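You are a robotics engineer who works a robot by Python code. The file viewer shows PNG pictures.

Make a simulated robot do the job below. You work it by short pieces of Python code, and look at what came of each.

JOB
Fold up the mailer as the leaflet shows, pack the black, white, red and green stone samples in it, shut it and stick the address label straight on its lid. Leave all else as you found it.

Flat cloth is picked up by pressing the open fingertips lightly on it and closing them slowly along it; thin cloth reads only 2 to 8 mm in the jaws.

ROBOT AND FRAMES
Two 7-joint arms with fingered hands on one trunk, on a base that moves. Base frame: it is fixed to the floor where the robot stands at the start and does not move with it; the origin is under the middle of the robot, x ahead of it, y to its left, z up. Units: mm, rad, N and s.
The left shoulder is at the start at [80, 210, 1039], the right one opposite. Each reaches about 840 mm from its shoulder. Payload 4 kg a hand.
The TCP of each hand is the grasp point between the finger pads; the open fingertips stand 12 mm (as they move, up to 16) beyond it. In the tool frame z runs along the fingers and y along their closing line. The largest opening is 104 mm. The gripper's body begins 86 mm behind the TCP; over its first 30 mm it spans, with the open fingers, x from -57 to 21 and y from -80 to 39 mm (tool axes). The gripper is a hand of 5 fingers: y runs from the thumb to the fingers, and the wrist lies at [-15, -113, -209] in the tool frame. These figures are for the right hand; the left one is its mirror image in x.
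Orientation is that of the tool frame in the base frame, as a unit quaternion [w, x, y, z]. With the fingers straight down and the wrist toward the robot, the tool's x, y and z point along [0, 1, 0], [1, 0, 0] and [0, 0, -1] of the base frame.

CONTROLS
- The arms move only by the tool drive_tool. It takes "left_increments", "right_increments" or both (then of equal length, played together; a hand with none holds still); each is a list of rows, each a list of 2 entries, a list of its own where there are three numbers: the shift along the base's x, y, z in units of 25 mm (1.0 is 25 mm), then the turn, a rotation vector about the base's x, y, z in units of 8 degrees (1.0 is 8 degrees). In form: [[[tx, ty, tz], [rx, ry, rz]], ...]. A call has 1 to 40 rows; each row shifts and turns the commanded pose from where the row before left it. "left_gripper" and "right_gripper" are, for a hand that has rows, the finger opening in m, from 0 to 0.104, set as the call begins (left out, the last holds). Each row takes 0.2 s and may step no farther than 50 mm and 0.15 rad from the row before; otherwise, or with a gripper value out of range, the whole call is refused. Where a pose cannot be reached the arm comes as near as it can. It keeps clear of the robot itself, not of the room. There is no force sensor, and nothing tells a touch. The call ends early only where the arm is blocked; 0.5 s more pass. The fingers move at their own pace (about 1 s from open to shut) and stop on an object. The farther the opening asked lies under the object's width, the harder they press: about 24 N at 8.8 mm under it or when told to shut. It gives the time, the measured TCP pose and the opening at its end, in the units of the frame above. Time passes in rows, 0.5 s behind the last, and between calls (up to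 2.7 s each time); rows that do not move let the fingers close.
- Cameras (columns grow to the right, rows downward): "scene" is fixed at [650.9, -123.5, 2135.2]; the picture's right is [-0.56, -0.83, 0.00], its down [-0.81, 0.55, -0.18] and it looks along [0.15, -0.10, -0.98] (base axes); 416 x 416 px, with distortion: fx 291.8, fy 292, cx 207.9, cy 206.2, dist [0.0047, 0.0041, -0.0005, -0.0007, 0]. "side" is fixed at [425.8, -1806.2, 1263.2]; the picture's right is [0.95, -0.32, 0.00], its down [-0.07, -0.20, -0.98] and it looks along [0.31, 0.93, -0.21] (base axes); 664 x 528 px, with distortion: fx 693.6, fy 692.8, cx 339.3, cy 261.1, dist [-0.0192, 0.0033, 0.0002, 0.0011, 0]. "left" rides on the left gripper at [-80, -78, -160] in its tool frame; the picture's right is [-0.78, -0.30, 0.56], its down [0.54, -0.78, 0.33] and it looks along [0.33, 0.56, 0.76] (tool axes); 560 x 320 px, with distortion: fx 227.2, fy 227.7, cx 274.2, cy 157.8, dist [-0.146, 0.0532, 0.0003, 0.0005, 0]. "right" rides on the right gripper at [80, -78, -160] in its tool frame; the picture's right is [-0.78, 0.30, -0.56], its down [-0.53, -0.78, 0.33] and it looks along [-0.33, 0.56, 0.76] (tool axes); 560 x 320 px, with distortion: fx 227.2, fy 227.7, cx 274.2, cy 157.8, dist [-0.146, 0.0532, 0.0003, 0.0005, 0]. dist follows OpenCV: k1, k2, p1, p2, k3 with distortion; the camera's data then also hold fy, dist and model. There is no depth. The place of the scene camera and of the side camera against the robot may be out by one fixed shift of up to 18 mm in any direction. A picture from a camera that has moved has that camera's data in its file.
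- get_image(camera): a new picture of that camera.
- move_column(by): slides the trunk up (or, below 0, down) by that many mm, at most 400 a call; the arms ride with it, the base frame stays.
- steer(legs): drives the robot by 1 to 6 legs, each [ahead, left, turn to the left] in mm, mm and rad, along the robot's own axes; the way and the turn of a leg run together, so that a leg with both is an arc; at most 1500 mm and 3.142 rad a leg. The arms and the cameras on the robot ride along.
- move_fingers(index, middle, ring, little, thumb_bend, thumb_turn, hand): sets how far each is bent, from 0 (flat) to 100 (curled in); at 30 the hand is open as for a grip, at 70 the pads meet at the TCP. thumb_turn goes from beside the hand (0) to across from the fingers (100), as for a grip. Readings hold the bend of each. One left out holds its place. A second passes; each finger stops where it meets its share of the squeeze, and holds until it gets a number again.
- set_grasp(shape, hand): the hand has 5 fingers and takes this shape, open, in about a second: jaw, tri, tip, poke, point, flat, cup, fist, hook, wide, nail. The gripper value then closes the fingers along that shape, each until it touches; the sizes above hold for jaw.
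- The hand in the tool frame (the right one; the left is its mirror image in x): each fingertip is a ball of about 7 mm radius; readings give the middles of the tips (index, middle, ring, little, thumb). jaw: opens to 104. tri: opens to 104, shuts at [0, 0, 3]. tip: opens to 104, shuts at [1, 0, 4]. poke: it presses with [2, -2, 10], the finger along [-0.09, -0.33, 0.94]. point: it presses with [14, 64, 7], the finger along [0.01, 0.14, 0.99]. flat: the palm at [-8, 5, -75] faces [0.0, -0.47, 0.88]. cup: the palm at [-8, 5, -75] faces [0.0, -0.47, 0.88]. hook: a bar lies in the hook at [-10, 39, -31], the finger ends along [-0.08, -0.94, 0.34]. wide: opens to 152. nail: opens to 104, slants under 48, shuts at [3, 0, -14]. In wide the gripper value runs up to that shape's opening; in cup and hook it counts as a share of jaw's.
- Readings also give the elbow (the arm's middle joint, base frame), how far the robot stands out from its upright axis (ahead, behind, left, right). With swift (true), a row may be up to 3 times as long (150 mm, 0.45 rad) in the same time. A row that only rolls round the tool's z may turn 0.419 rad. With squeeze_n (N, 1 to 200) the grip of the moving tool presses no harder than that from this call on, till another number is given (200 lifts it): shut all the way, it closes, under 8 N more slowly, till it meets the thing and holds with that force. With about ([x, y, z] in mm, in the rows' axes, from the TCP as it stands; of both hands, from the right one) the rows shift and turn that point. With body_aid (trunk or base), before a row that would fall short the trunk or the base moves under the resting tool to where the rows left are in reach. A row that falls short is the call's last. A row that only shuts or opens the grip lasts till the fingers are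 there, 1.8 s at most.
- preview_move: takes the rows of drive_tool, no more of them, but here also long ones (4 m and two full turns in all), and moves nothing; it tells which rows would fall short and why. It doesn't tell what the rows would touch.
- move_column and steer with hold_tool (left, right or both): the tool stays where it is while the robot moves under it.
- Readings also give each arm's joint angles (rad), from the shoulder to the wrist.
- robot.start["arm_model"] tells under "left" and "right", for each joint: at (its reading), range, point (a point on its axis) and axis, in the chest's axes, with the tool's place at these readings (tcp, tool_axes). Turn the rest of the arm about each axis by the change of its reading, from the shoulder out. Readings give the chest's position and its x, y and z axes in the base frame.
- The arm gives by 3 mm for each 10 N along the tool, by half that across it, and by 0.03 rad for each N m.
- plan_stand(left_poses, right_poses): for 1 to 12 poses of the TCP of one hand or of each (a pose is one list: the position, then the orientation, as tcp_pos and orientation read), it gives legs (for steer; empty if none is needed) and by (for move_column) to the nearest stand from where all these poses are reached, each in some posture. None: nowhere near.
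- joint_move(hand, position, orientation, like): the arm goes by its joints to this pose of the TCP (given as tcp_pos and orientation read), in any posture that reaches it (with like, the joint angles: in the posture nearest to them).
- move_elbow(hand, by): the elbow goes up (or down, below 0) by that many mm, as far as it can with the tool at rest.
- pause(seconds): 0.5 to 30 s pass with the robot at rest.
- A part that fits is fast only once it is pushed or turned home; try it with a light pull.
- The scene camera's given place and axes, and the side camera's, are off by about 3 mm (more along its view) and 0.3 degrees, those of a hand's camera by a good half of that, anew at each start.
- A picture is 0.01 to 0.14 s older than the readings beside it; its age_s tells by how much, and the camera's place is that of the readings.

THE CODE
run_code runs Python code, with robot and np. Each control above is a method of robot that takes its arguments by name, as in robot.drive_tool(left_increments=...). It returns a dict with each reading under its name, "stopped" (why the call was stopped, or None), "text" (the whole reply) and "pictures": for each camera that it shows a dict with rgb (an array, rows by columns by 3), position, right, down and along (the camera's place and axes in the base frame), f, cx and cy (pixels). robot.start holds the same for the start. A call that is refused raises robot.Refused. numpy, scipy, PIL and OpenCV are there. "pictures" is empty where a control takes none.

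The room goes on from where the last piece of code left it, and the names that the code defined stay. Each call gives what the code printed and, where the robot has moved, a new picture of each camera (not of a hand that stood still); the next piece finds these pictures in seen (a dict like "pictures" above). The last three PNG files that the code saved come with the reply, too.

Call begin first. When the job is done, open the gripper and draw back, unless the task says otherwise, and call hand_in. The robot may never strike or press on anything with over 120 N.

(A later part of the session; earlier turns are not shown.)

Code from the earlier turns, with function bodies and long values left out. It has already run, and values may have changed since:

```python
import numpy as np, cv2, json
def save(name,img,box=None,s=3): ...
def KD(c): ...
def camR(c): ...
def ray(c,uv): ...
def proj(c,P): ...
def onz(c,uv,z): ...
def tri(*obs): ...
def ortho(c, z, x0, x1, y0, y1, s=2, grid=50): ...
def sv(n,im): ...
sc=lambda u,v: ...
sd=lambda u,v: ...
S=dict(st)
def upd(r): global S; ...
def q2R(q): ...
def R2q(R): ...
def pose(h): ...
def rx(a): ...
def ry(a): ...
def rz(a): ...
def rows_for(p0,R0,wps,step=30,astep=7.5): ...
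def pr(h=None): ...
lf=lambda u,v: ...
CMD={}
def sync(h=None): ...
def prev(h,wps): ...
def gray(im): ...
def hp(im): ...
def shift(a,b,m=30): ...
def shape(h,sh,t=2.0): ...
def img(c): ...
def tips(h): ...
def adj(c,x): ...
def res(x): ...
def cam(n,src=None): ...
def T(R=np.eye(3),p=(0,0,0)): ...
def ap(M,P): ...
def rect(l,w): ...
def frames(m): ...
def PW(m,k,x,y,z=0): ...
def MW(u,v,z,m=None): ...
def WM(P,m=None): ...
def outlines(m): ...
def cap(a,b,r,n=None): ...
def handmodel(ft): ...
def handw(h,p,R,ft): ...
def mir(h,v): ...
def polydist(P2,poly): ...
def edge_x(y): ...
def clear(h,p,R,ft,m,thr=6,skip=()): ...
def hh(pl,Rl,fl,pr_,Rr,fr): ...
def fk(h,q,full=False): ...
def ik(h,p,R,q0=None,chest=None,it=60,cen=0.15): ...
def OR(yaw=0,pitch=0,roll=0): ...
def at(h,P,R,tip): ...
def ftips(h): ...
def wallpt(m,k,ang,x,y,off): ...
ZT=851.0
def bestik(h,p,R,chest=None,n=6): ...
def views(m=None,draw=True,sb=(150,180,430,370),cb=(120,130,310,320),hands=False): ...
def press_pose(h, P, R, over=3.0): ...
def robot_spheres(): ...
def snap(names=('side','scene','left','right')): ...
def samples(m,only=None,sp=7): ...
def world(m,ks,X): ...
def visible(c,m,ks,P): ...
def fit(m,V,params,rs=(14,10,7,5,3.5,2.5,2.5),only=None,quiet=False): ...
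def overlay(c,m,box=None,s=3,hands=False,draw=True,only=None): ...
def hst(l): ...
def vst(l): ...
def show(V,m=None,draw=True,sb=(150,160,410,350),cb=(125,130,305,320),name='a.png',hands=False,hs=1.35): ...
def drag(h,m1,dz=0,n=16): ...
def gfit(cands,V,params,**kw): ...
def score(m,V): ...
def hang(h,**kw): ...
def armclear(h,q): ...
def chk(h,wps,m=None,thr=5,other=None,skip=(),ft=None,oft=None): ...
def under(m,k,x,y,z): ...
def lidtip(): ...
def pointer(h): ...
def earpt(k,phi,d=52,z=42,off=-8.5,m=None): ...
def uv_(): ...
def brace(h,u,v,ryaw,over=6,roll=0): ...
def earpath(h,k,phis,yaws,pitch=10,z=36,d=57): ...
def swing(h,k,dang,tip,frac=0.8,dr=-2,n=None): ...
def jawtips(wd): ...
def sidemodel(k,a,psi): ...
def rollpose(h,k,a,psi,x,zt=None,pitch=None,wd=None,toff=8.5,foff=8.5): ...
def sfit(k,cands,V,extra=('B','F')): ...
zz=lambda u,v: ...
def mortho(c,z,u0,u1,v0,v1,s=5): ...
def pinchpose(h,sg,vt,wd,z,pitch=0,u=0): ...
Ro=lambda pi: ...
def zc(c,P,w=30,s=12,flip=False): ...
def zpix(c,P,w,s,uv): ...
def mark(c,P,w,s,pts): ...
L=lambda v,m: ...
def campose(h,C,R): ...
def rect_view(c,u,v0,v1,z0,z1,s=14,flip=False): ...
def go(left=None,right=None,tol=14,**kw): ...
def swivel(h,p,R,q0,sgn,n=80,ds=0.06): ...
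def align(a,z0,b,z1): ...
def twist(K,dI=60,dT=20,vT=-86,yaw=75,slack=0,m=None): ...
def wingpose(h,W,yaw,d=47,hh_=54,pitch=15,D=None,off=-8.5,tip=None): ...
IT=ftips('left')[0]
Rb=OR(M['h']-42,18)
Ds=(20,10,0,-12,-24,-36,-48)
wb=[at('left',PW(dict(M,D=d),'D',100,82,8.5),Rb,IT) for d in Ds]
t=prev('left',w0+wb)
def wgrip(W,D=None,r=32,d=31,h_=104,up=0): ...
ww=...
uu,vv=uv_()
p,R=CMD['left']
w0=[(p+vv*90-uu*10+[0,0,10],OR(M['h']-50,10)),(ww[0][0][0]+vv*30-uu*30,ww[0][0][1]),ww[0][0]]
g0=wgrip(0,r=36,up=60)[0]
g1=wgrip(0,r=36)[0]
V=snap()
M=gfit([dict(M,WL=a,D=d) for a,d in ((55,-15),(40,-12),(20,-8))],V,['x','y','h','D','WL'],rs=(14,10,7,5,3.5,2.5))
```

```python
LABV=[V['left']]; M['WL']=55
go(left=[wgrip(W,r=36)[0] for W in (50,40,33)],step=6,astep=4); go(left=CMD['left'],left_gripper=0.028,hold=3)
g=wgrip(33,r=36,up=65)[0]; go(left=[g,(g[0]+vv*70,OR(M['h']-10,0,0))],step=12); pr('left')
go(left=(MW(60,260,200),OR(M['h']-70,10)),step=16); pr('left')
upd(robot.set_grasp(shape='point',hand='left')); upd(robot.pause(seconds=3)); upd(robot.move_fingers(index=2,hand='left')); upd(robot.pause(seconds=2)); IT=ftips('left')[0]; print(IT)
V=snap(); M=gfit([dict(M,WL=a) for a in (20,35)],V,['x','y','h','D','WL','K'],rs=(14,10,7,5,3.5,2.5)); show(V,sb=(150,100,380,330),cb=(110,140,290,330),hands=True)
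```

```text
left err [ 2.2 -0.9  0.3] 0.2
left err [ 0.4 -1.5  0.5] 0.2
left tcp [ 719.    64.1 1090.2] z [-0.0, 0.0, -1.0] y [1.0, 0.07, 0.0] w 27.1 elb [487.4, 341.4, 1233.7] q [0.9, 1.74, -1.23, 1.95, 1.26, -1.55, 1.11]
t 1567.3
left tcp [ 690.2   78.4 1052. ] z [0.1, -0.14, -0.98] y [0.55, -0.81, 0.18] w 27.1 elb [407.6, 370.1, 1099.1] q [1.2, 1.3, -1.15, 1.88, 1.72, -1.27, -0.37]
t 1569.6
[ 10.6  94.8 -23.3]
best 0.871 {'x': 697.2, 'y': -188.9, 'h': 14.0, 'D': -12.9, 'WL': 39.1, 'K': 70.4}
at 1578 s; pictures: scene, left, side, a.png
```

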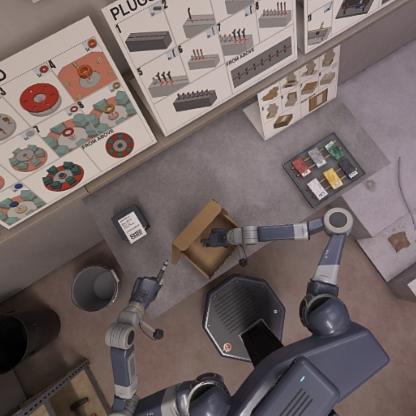

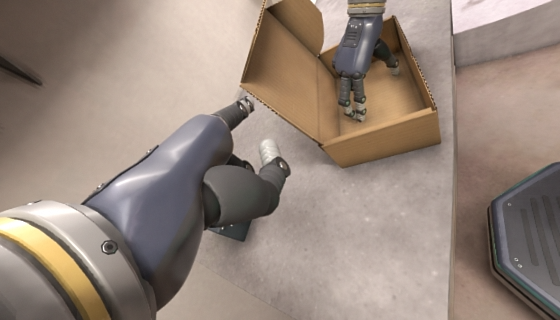

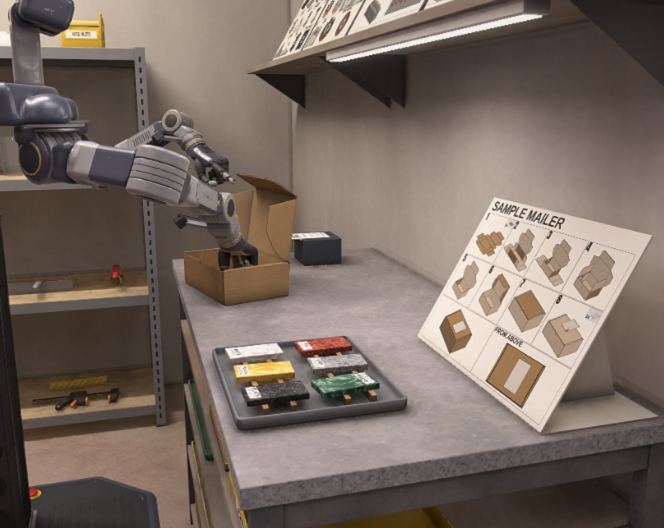

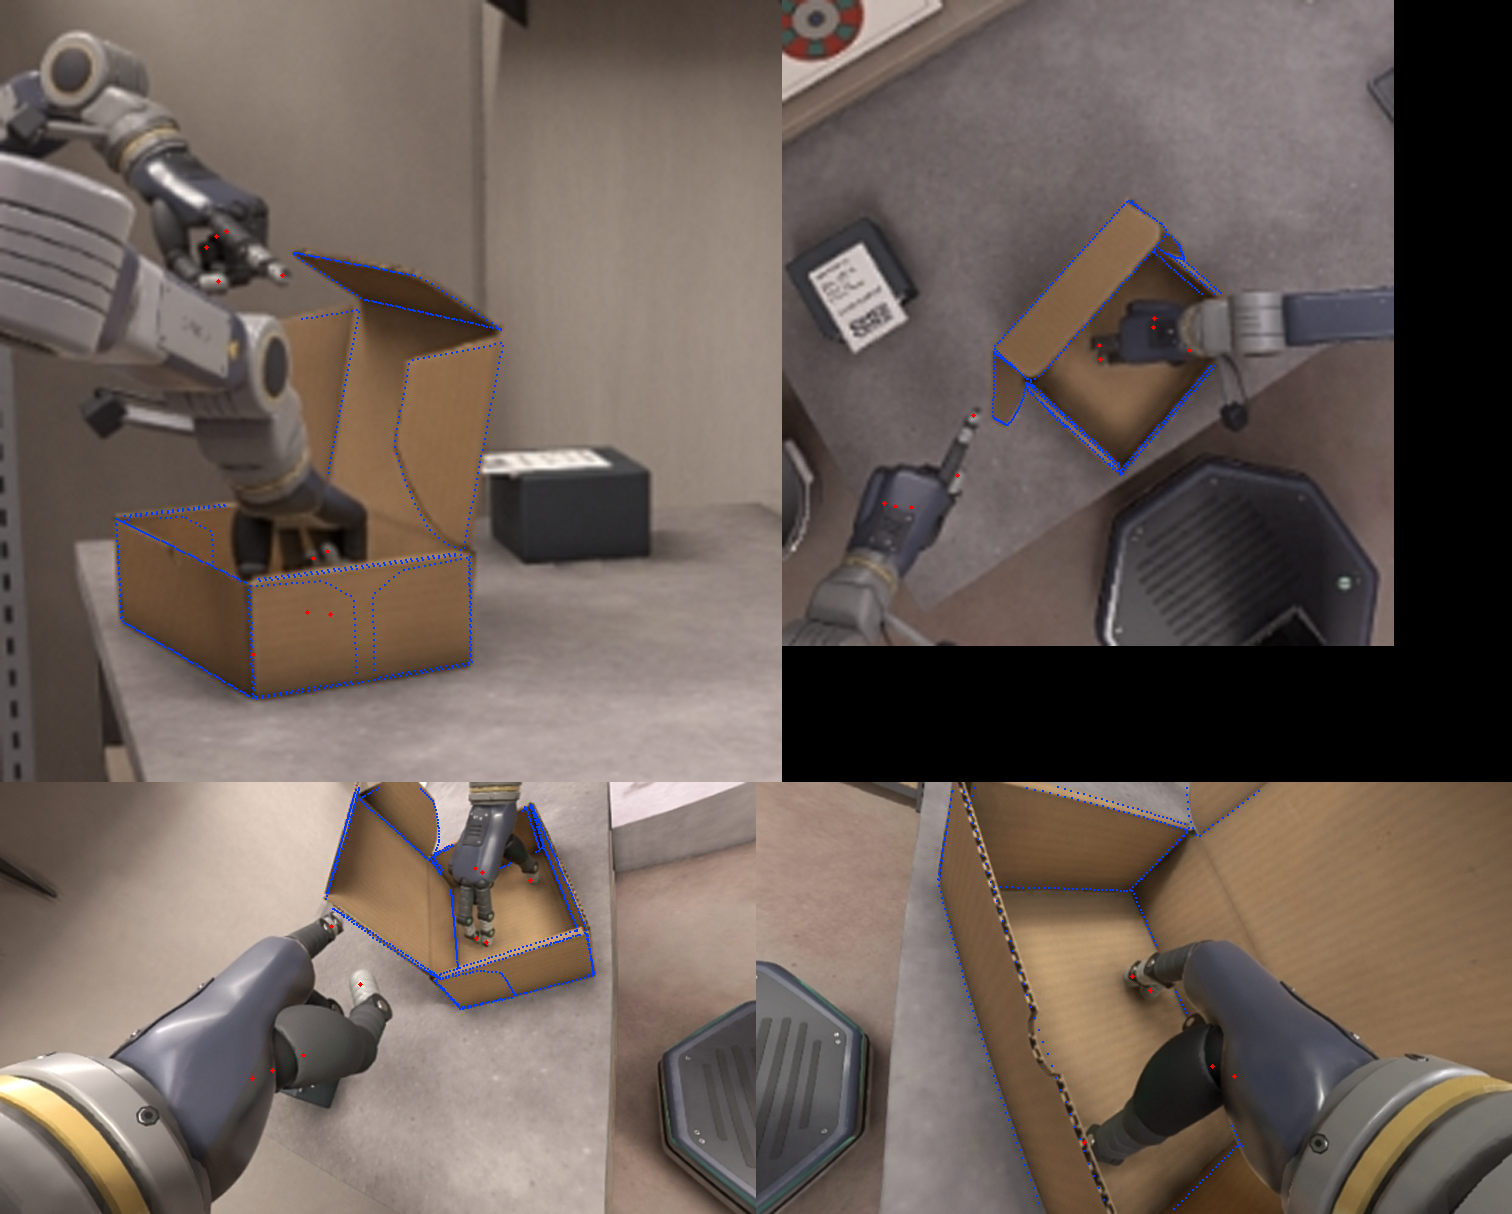

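```python
seq=((25,100,-13),(39,100,-13),(52,99,-11),(65,97,-9),(78,94,-9),(90,90,-11))
ww=[wingpose('left',W,y,pitch=12,D=d,d=48,hh_=56) for W,y,d in seq]
w0=[(ww[0][0][0]+vv*25+[0,0,25],ww[0][0][1]),ww[0][0]]
go(left=w0,step=12); sync('left'); go(left=[w_[0] for w_ in ww[1:]],step=5)
V=snap(); M=gfit([dict(M,WL=a,D=d) for a,d in ((88,-11),(80,-3))],V,['x','y','h','D','WL'],rs=(14,10,7,5,3.5,2.5))
assert M['WL']>75
P90=CMD['left']; w=swing('left','WL',126-M['WL'],IT,frac=0.55,dr=0,n=12); go(left=w); upd(robot.pause(seconds=0.5))
V=snap(); Mf=gfit([dict(M,WL=a,D=M['D']-d) for a,d in ((122,4),(112,6))],V,['x','y','h','D','WL'],rs=(14,10,7,5,3.5,2.5))
go(left=[w[6][:2],P90,(P90[0]+vv*30,P90[1])],step=8); upd(robot.pause(seconds=2))
V=snap(); M=gfit([dict(Mf,WL=a) for a in (90,80)],V,['x','y','h','D','K','WL','WR'],rs=(14,10,7,5,3.5,2.5)); show(V,sb=(150,100,380,330),cb=(110,140,290,330),hands=True)
```

```text
best 0.83 {'x': 696.6, 'y': -189.2, 'h': 14.0, 'D': -10.0, 'WL': 96.8}
best 0.788 {'x': 697.5, 'y': -189.1, 'h': 14.3, 'D': -22.4, 'WL': 99.5}
best 0.842 {'x': 696.7, 'y': -190.0, 'h': 14.1, 'D': -15.2, 'K': 69.3, 'WL': 90.2, 'WR': 89.8}
at 1600 s; pictures: scene, left, side, a.png
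```

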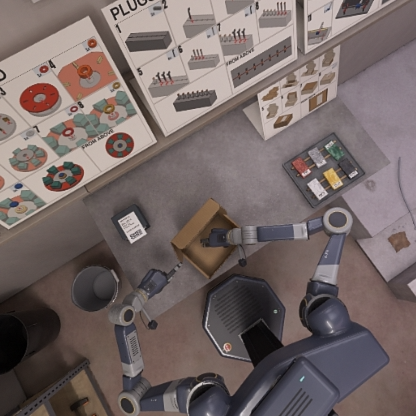

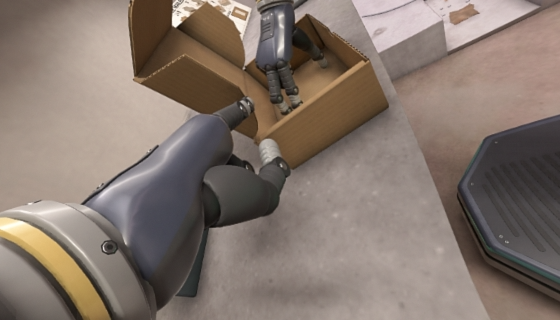

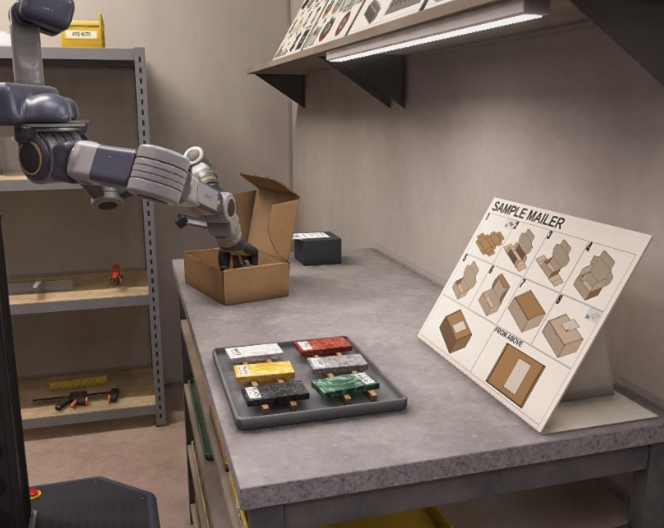

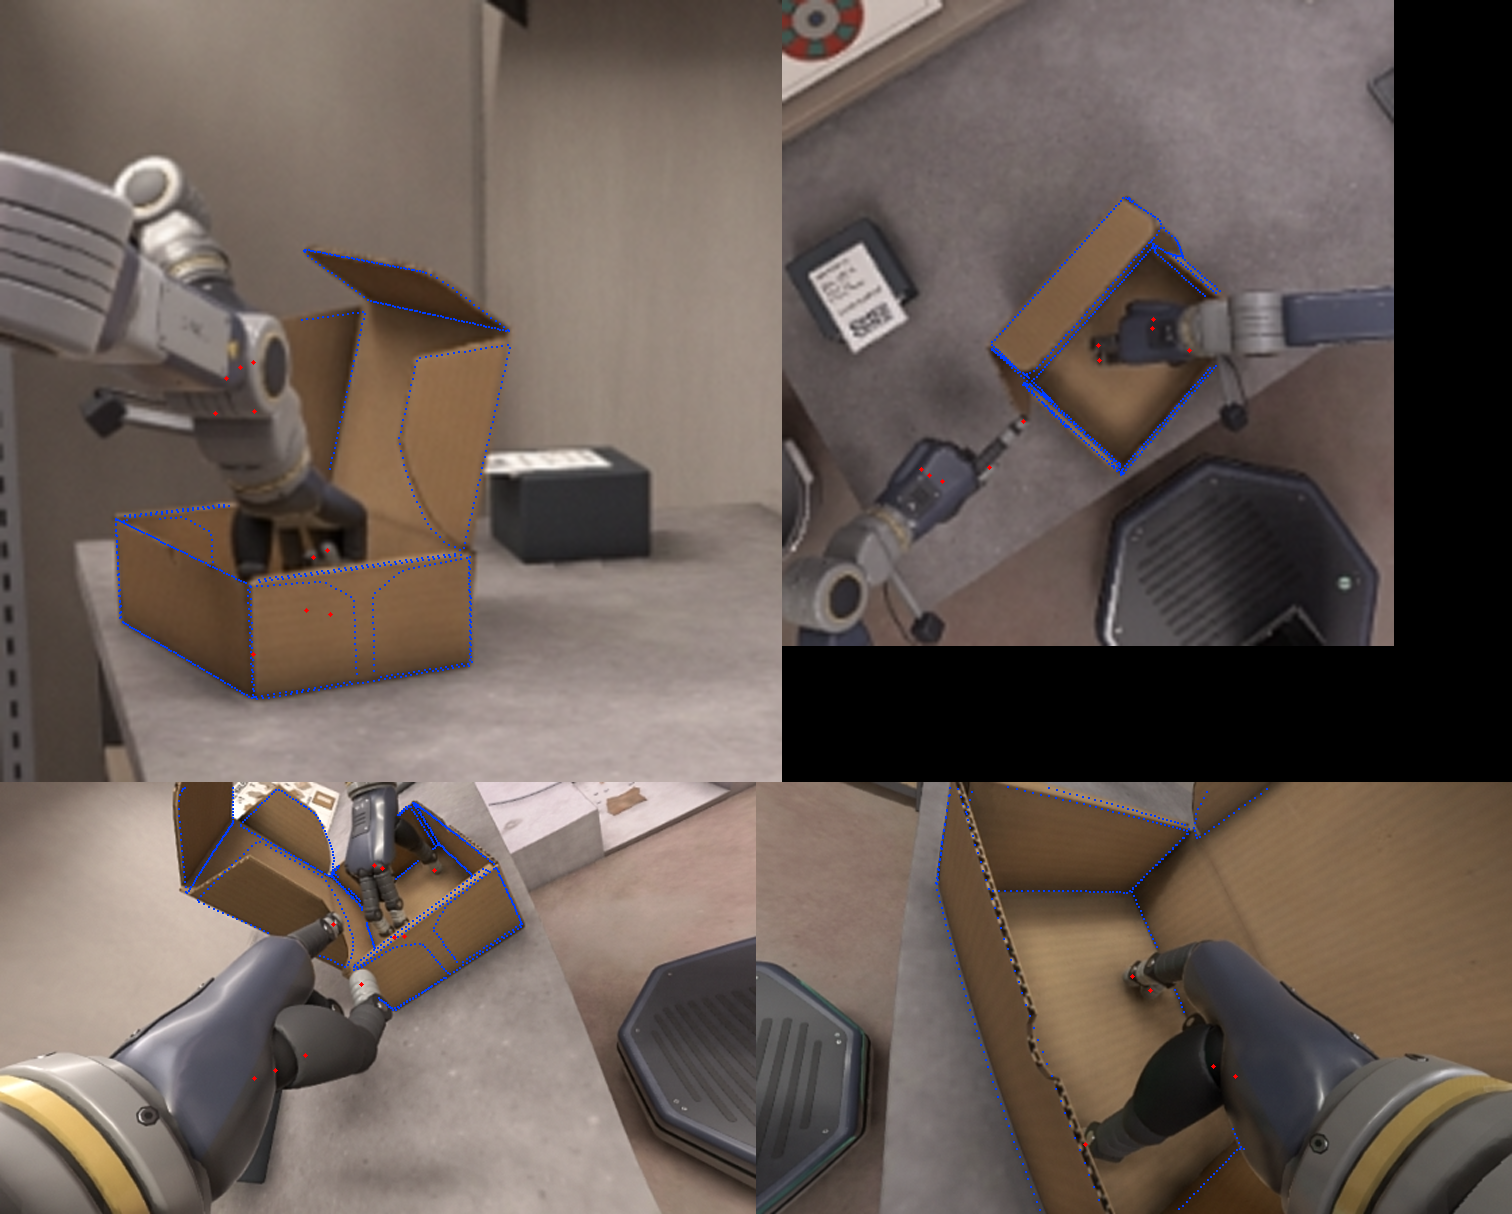

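```python
M=gfit([dict(M,WL=a) for a in (55,65,75)],V,['x','y','h','D','WL'],rs=(10,7,5,3.5,2.5)); W0=M['WL']; D0=M['D']
seq=((W0-14,98,D0),(W0,97,D0),(78,94,D0+2),(90,90,D0),(100,85,D0-3),(110,80,D0-7),(118,76,D0-10),(125,73,D0-12))
ww=[wingpose('left',W,y,pitch=12,D=d,d=41,hh_=72) for W,y,d in seq]
chk('left',[w[0] for w in ww[-2:]],[w[1] for w in ww[-2:]],thr=6)
p,R=CMD['left']; go(left=[(p+vv*25,R),(ww[0][0][0]+vv*10,ww[0][0][1]),ww[0][0]],step=10); sync('left')
go(left=[w[0] for w in ww[1:]],step=4); upd(robot.pause(seconds=0.5))
V1=snap(); Mf=gfit([dict(M,WL=a,D=D0-d) for a,d in ((124,12),(112,8),(100,12))],V1,['x','y','h','D','WL'],rs=(10,7,5,3.5,2.5))
go(left=[ww[5][0],ww[3][0],(ww[3][0][0]+vv*40,ww[3][0][1])],step=8); upd(robot.pause(seconds=2))
V=snap(); M=gfit([dict(M,WL=a) for a in (70,80,90,100)],V,['x','y','h','D','K','WL','WR'],rs=(10,7,5,3.5,2.5))
sv('a.png',vst([hst([overlay(V1['left'],Mf,(100,0,400,200),2.5),overlay(V['left'],M,(100,0,400,200),2.5)]),hst([overlay(V1['scene'],Mf,(160,180,260,290),5),overlay(V['scene'],M,(160,180,260,290),5)])]))
```

```text
best 0.842 {'x': 696.8, 'y': -189.8, 'h': 14.1, 'D': -15.2, 'WL': 65.6}
0 [713.   8. 969.] ik 0.0 0.77 arm 183 hh 113 {'WL:index': -0.4}
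1 [714.   3. 968.] ik 0.0 0.74 arm 178 hh 112 {'WL:index': -0.3}
left err [-0.8 -1.3  1.5] 0.7
best 0.797 {'x': 697.6, 'y': -187.8, 'h': 14.1, 'D': -21.1, 'WL': 128.8}
left err [ 1.5 -0.1  0.7] 0.2
best 0.84 {'x': 697.7, 'y': -188.4, 'h': 13.9, 'D': -14.8, 'K': 69.5, 'WL': 89.3, 'WR': 89.0}
at 1617 s; pictures: scene, left, side, a.png
```

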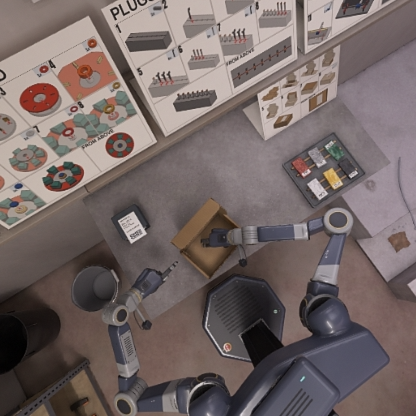

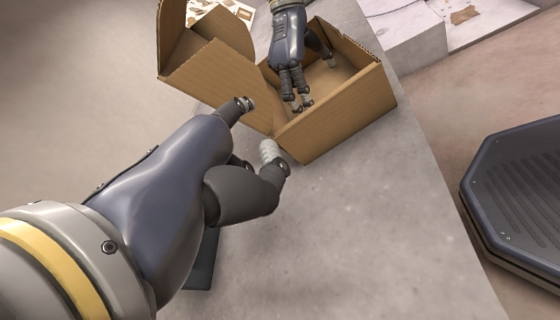

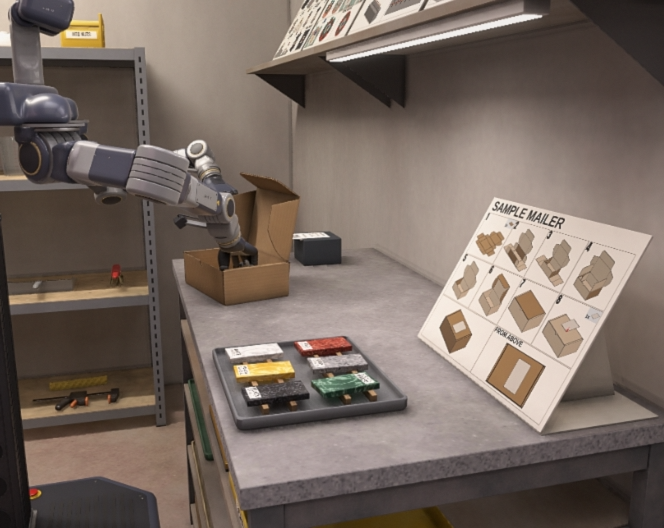

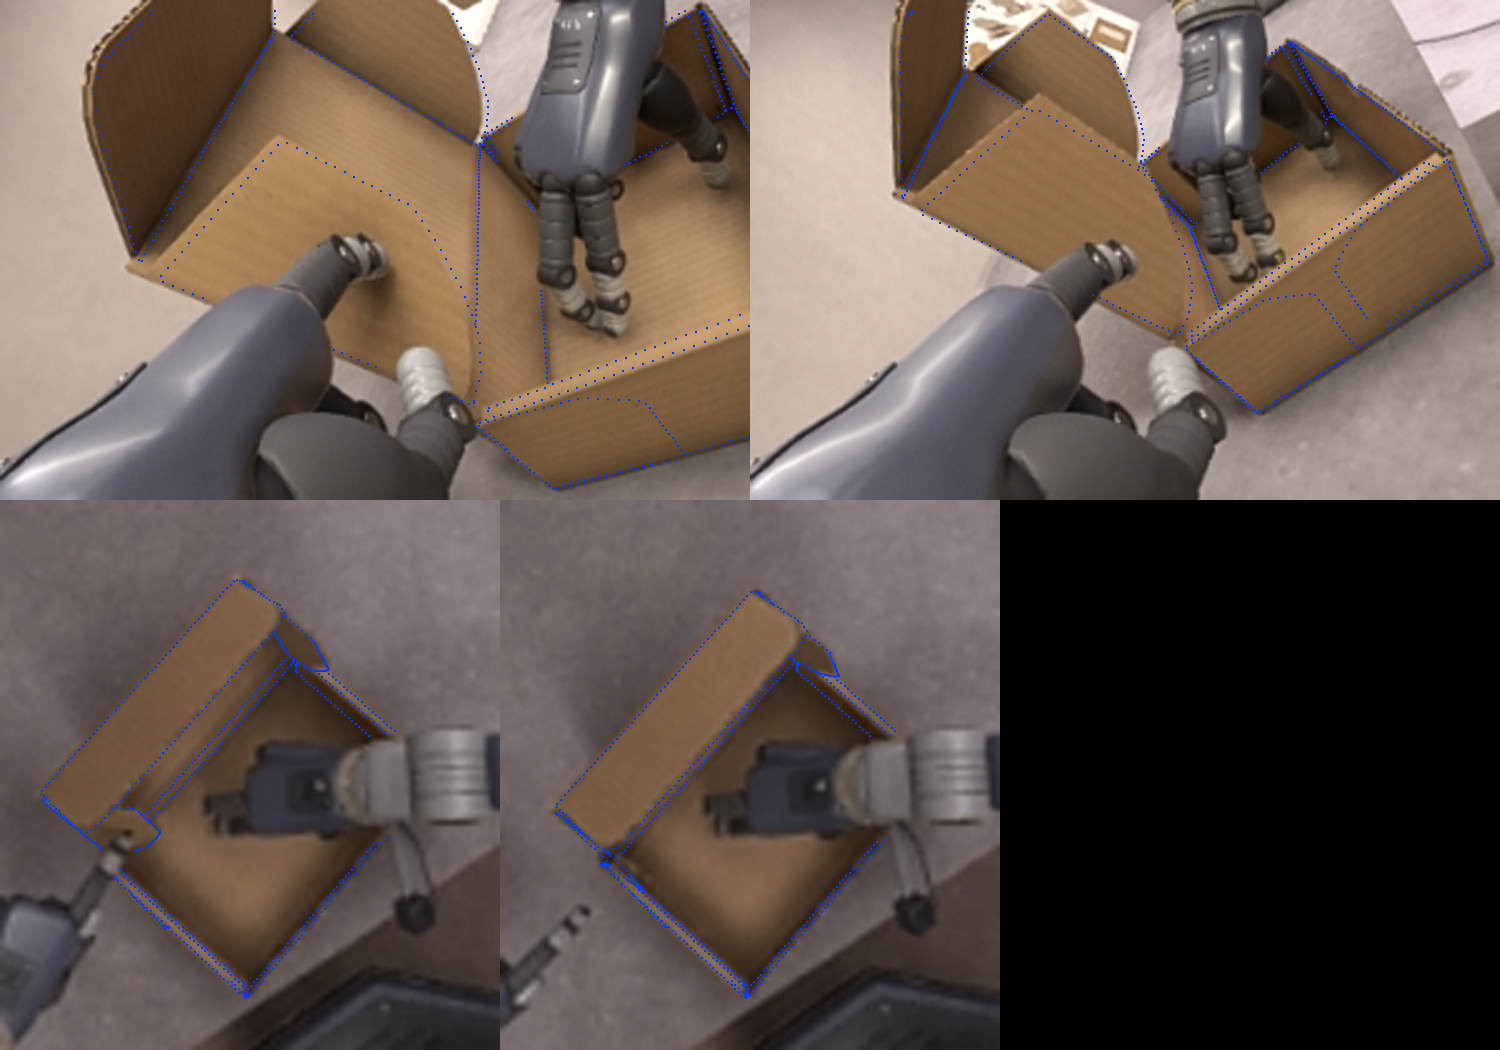

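```python
uu,vv=uv_(); p,R=CMD['right']; pl,Rl=CMD['left']
go(right=[(p+[0,0,14],R),(p+[0,0,75]-uu*3,R),(p+[0,0,120]-uu*25,R),(MW(-60,-70,170),OR(M['h']+30,15))],left=[(pl+vv*30+[0,0,30],Rl),(MW(-30,200,190),OR(M['h']-60,15))],step=12)
V=snap(); M=gfit([dict(M,WL=a) for a in (90,96,102)],V,['x','y','h','D','K','WL','WR'],rs=(5,3.5,2.5,2.0)); show(V,sb=(150,100,380,330),cb=(110,140,290,330)); pr()
```

```text
left err [ 0.7 -2.   0.3] 0.2
right err [-1.8 -1.3  0.4] 0.2
best 0.844 {'x': 696.9, 'y': -187.9, 'h': 14.4, 'D': -15.3, 'K': 69.9, 'WL': 96.0, 'WR': 88.2}
left tcp [ 621.1   -3.5 1041.3] z [0.18, -0.19, -0.97] y [0.67, -0.7, 0.26] w 49.0 elb [392.6, 371.7, 1090.9] q [1.25, 1.26, -1.28, 2.33, 1.33, -1.1, 0.23]
right tcp [ 654.5 -272.1 1021.4] z [0.19, 0.18, -0.97] y [0.7, 0.67, 0.26] w 98.3 elb [349.0, -623.1, 1213.3] q [1.41, 1.66, -1.59, 2.2, 1.59, -0.59, 0.04]
t 1623.9
at 1624 s; pictures: scene, right, left, side, a.png
```

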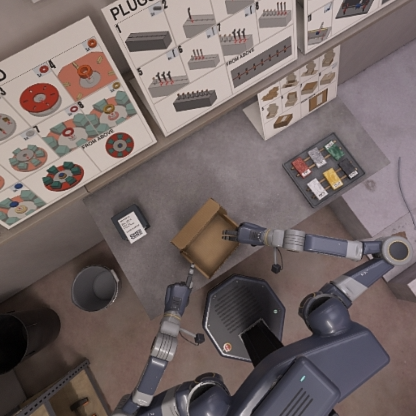

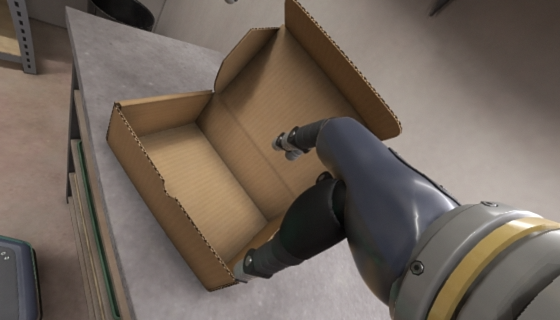

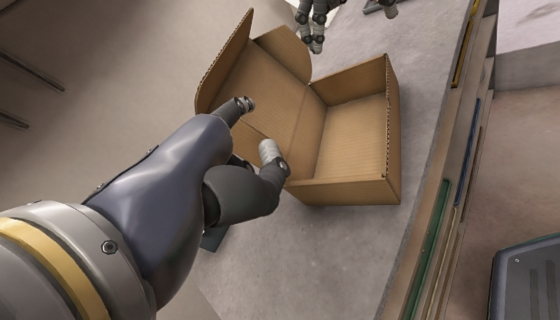

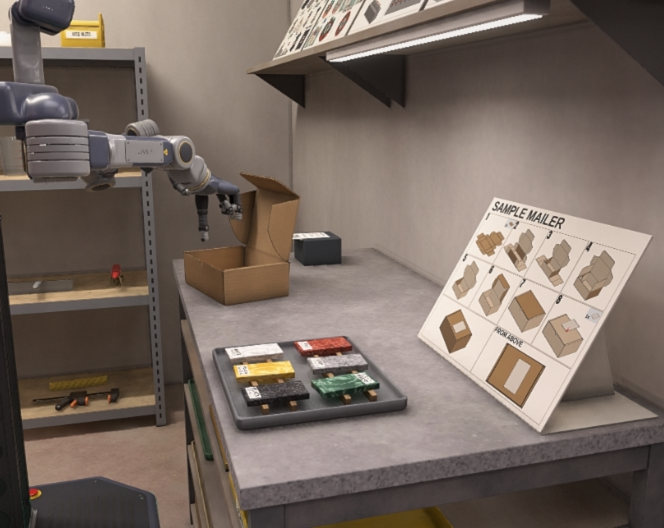

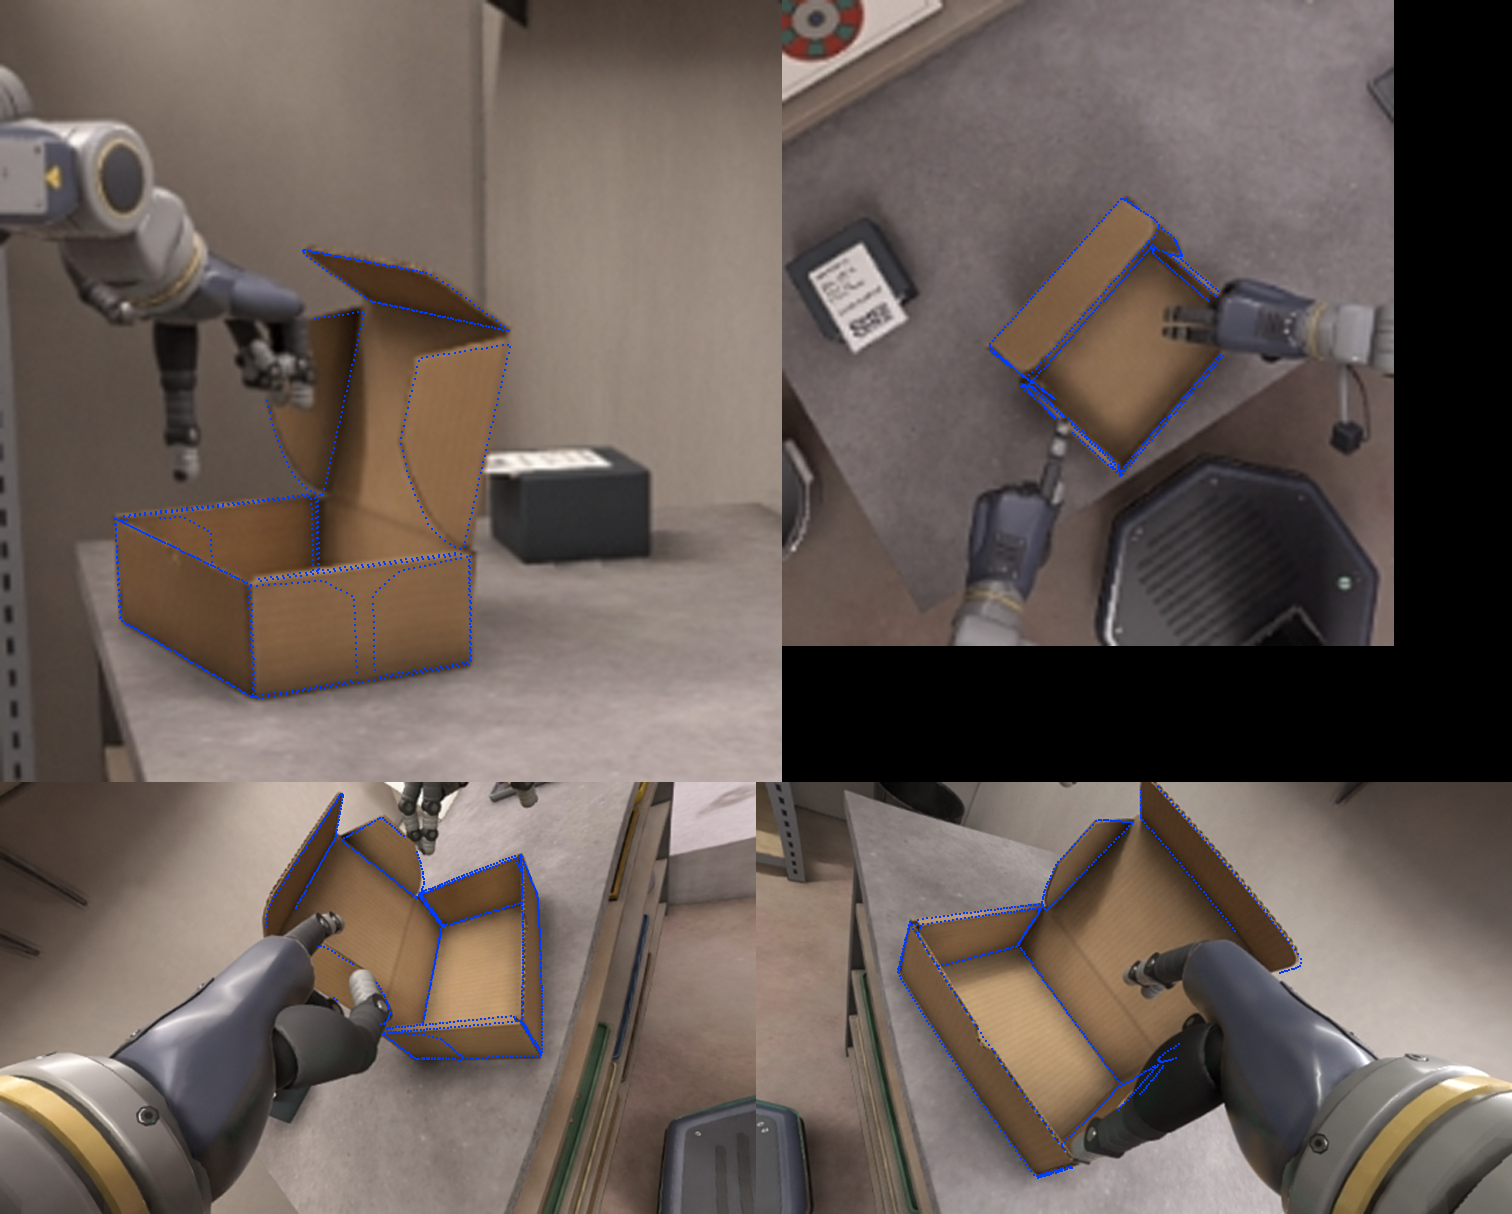

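```python
upd(robot.set_grasp(shape='jaw',hand='right')); upd(robot.set_grasp(shape='jaw',hand='left'))
wl=[(np.array([600,230,1100.]),OR(-45,20))]; wr=[(np.array([660,-420,1060.]),OR(70,5))]
print(prev('left',wl)[:60],prev('right',wr)[:60])
go(left=wl,right=wr,step=20)
r=upd(robot.steer(legs=[[0,-290,0]])); sync(); print(r['stopped'],S['robot x, y, heading']); pr()
V=snap(); LAST_V=V
sv('a.png',hst([overlay(V['right'],M,None,2,draw=False),overlay(V['side'],M,(200,320,420,440),3,draw=False)]))
```

```text
every row is in reach
left fingertips at the last pose, as n every row is in reach
right fingertips at the last pose, as 
right err [-0.4  1.3 -1.2] 0.4
None [243.0, -401.2, 0.002]
left tcp [ 600.2  -56.3 1099. ] z [0.24, -0.24, -0.94] y [0.66, -0.67, 0.34] w 99.5 elb [283.1, 63.0, 1037.3] q [1.66, 1.08, -0.79, 1.87, 1.92, -1.64, -0.6]
right tcp [ 657.9 -705.5 1060.9] z [0.03, 0.09, -1.0] y [0.34, 0.93, 0.09] w 98.3 elb [344.7, -914.0, 1192.0] q [1.43, 1.59, -1.33, 1.61, 2.22, -1.41, -1.0]
t 1631.0
at 1631 s; pictures: scene, right, left, side, a.png
```

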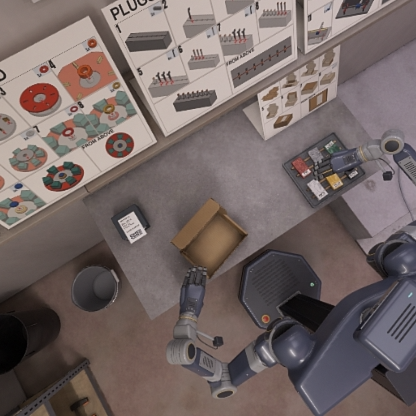

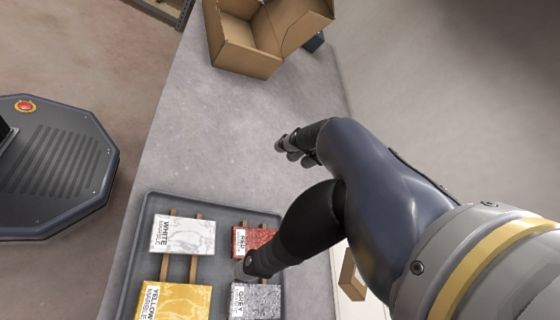

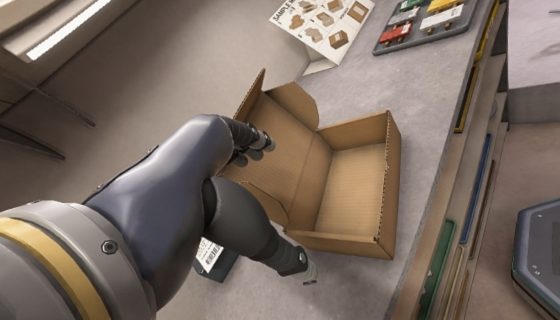

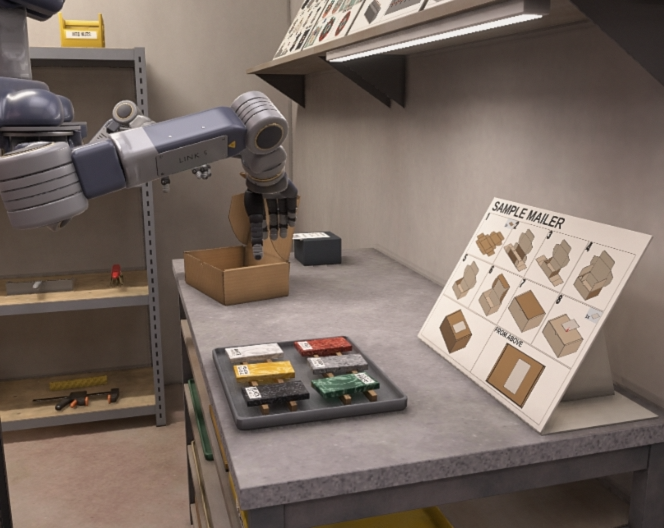

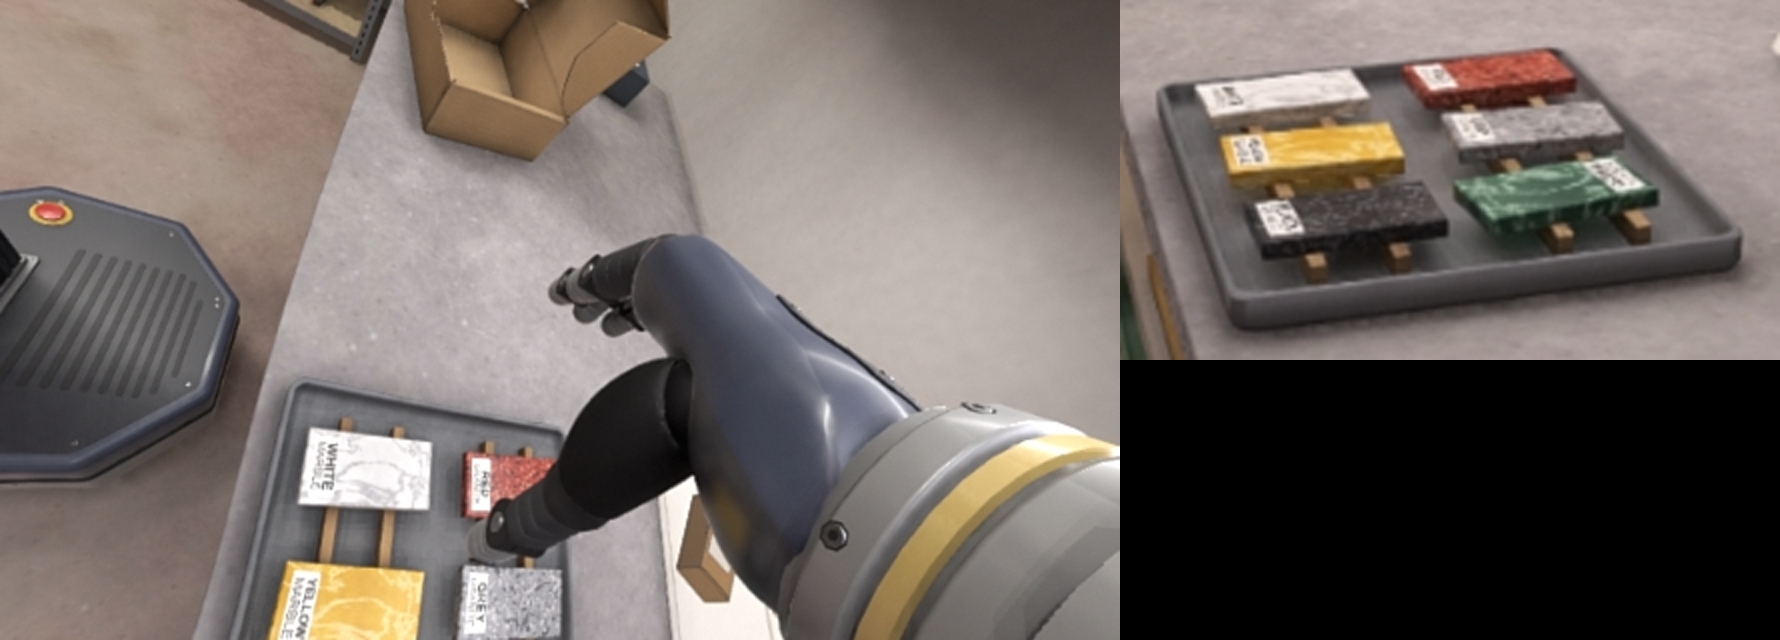

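```python
SV=[V['right']]
for P,Rq in ((np.array([720,-880,1010.]),OR(75,0)),(np.array([820,-840,1010.]),OR(50,0)),(np.array([800,-720,1010.]),OR(60,0))):
    t=prev('right',[(P,Rq)]); print(t[:60])
    if t.startswith('every'): go(right=(P,Rq),step=20); SV.append(img('right'))
sv('a.png',vst([hst([overlay(c,M,None,1.4,draw=False) for c in SV[i:i+2]]) for i in (0,2)]))
sv('b.png',hst([ortho(c,ZT+26,560,840,-970,-640,1.5) for c in SV[1:]]))
```

```text
every row is in reach
right fingertips at the last pose, as 
right err [ 1.  -1.9 -0.8] 0.5
every row is in reach
right fingertips at the last pose, as 
right err [ 1.2 -1.3 -1.1] 0.3
every row is in reach
right fingertips at the last pose, as 
right err [ 0.  -1.6 -0.5] 0.4
at 1637 s; pictures: scene, right, side, a.png, b.png
```

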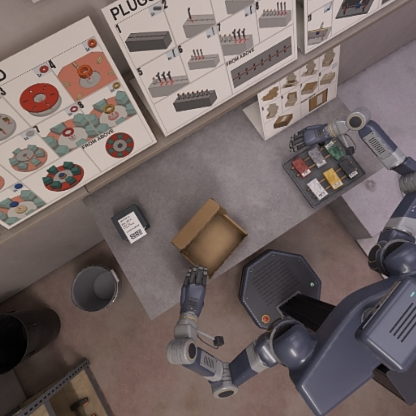

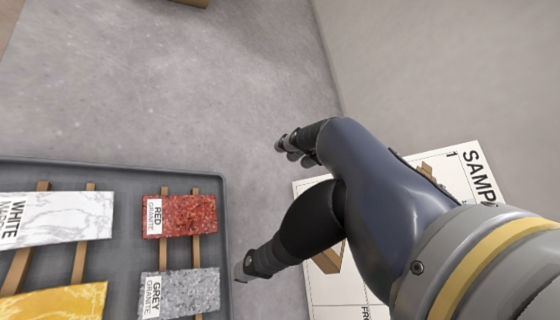

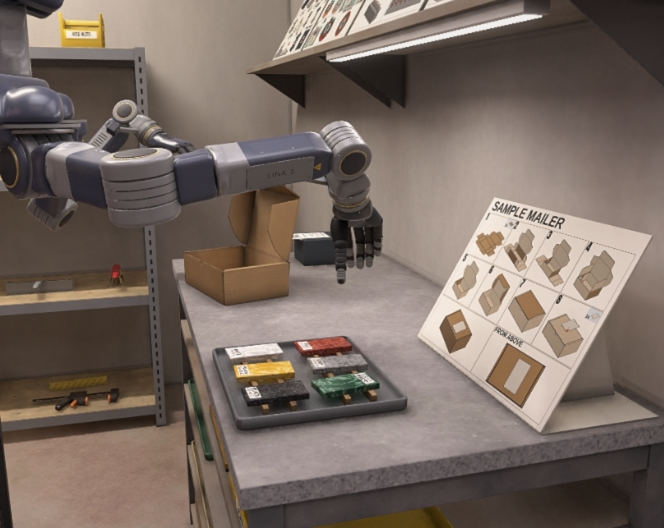

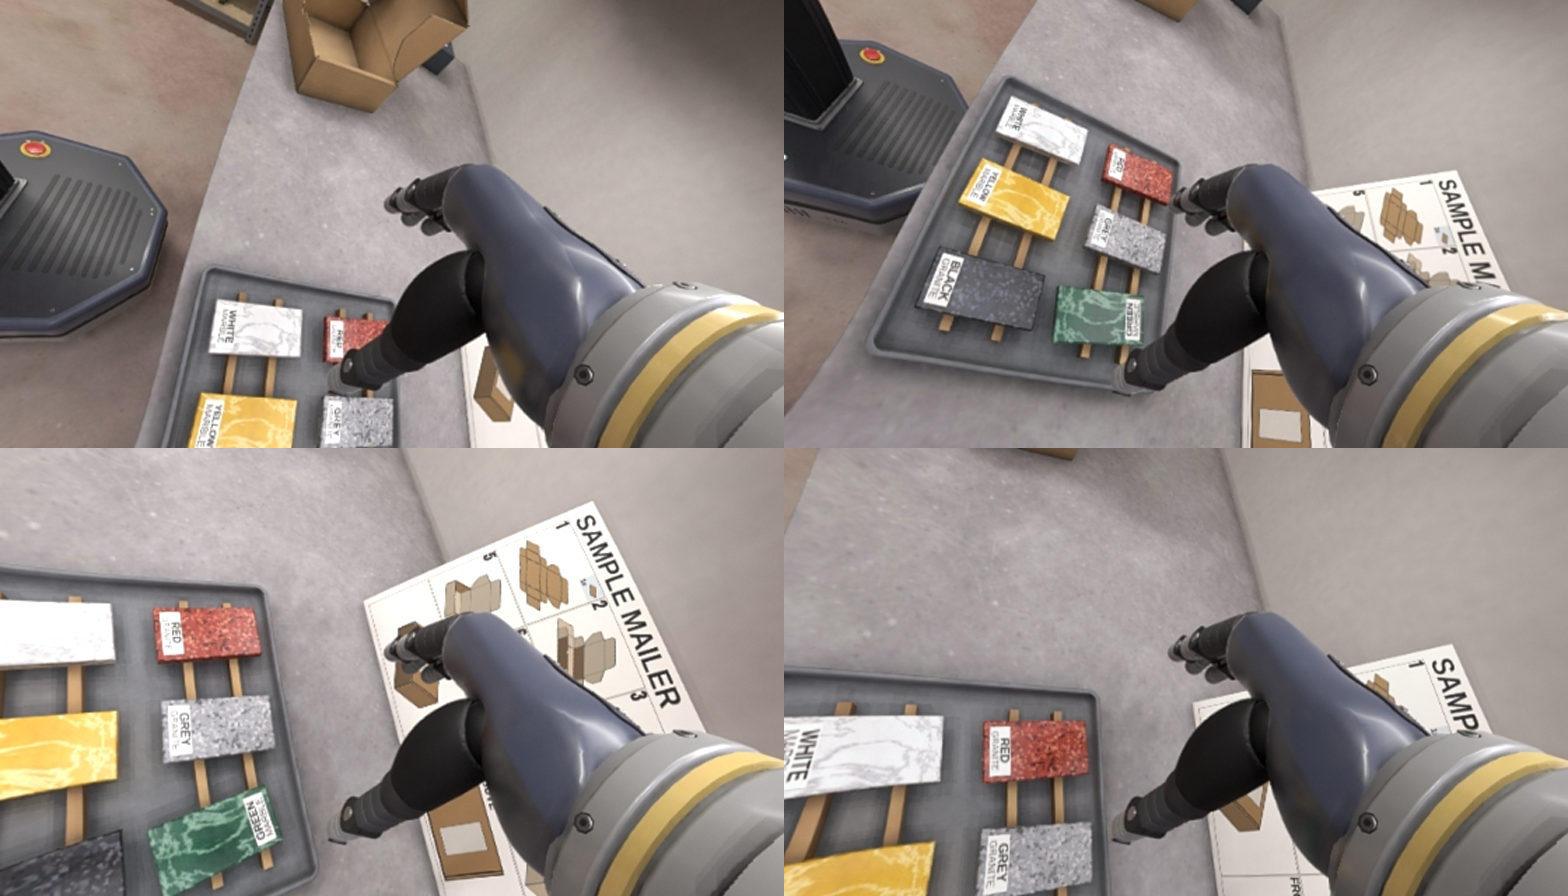

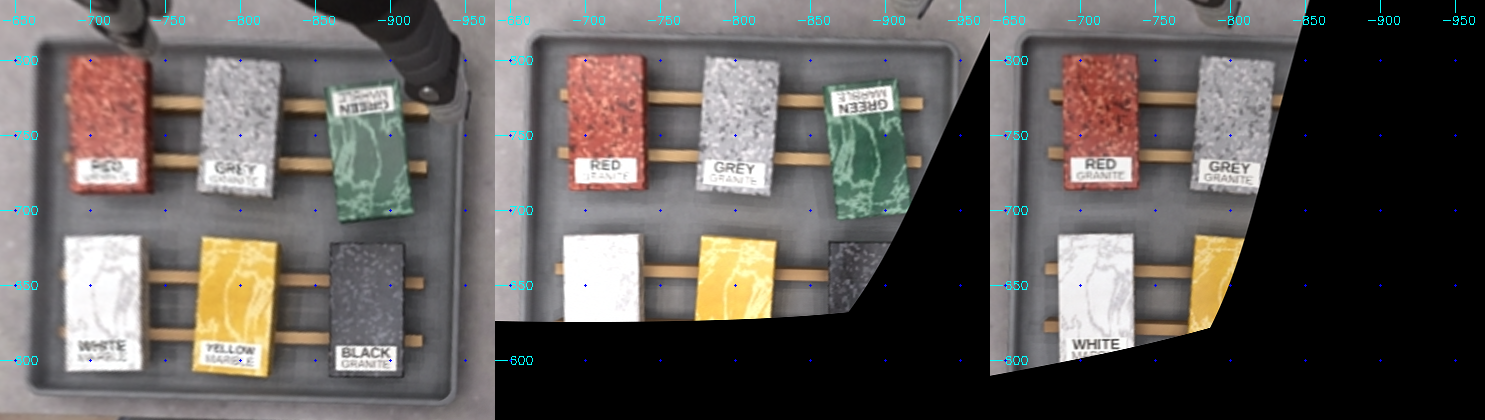

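```python
def patch(c,z,x0,x1,y0,y1): return hp(ortho(c,z,x0,x1,y0,y1,2,0)) if False else cv2.GaussianBlur(ortho(c,z,x0,x1,y0,y1,2,0).astype(np.float32).mean(2),(0,0),1.2)
def ncc(a,b): a=a-a.mean(); b=b-b.mean(); return float((a*b).sum()/np.sqrt((a*a).sum()*(b*b).sum()))
for nm,box,pairs in (('grey',(712,795,-820,-785),((1,2),(2,3),(1,3))),('red',(716,795,-732,-692),((1,2),(2,3),(1,3))),('green',(700,780,-900,-872),((1,2),)),('white',(595,680,-728,-690),((0,1),))):
    for i,j in pairs:
        zs=np.arange(14,42,1.); s=[ncc(patch(SV[i],ZT+z,*box),patch(SV[j],ZT+z,*box)) for z in zs]; print(nm,i,j,zs[np.argmax(s)],round(max(s),2))
c=cam('side',{'side':img('side')})
sv('a.png',overlay(c,M,(225,360,415,430),8,draw=False))
```

```text
grey 1 2 29.0 0.65
grey 2 3 26.0 0.9
grey 1 3 29.0 0.64
red 1 2 25.0 0.85
red 2 3 26.0 0.93
red 1 3 28.0 0.88
green 1 2 28.0 0.8
white 0 1 29.0 0.96
at 1637 s; pictures: a.png
```

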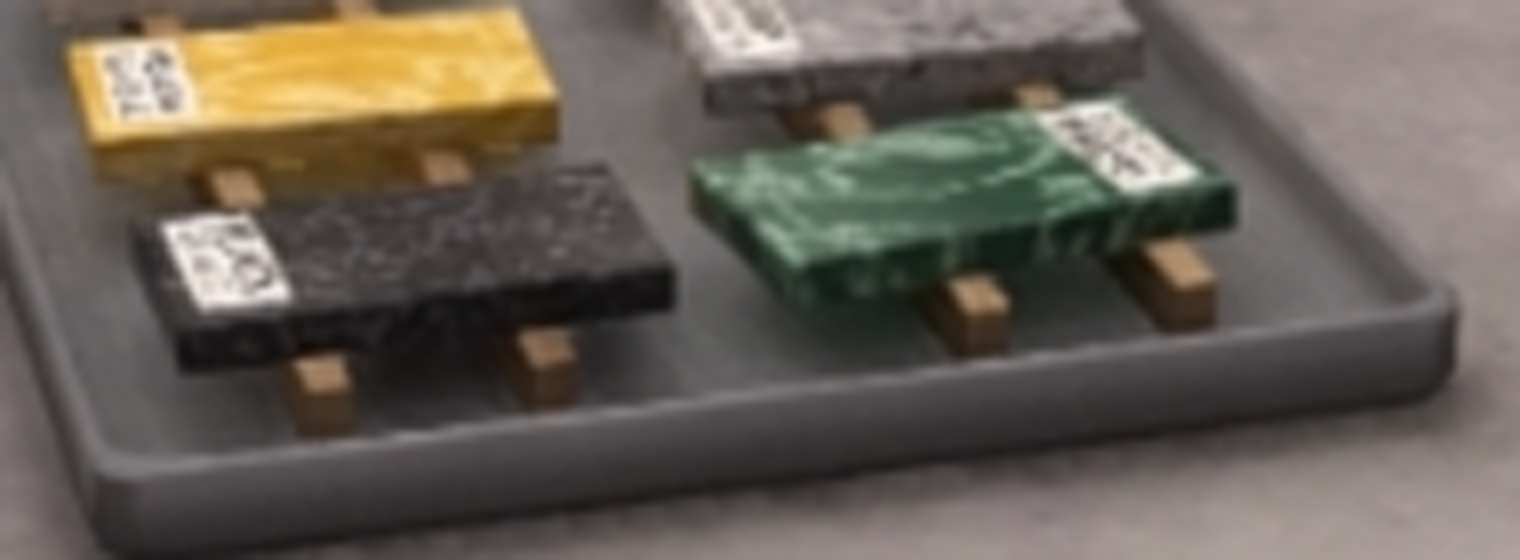

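```python
SAM=dict(black=[633.5,-885.5,0],white=[637.5,-710,-1],red=[758.5,-712.5,0.5],green=[741,-888,6.5])
def corners(s,L=90,W=50,z=27): return np.array([[s[0],s[1],ZT+z]])+np.array([[L/2,W/2,0],[L/2,-W/2,0],[-L/2,-W/2,0],[-L/2,W/2,0]])@rz(s[2]).T
def oview(c,z,x0,x1,y0,y1,s,polys):
    im=ortho(c,z,x0,x1,y0,y1,s)
    for P in polys: cv2.polylines(im,[np.round(np.c_[(y1-P[:,1])*s,(x1-P[:,0])*s]).astype(np.int32)],True,(0,255,255),1)
    return im
sv('a.png',hst([oview(c,ZT+27,570,830,-940,-660,2.8,[corners(s) for s in SAM.values()]) for c in SV[1:3]]))
```

```text
at 1637 s; pictures: a.png
```

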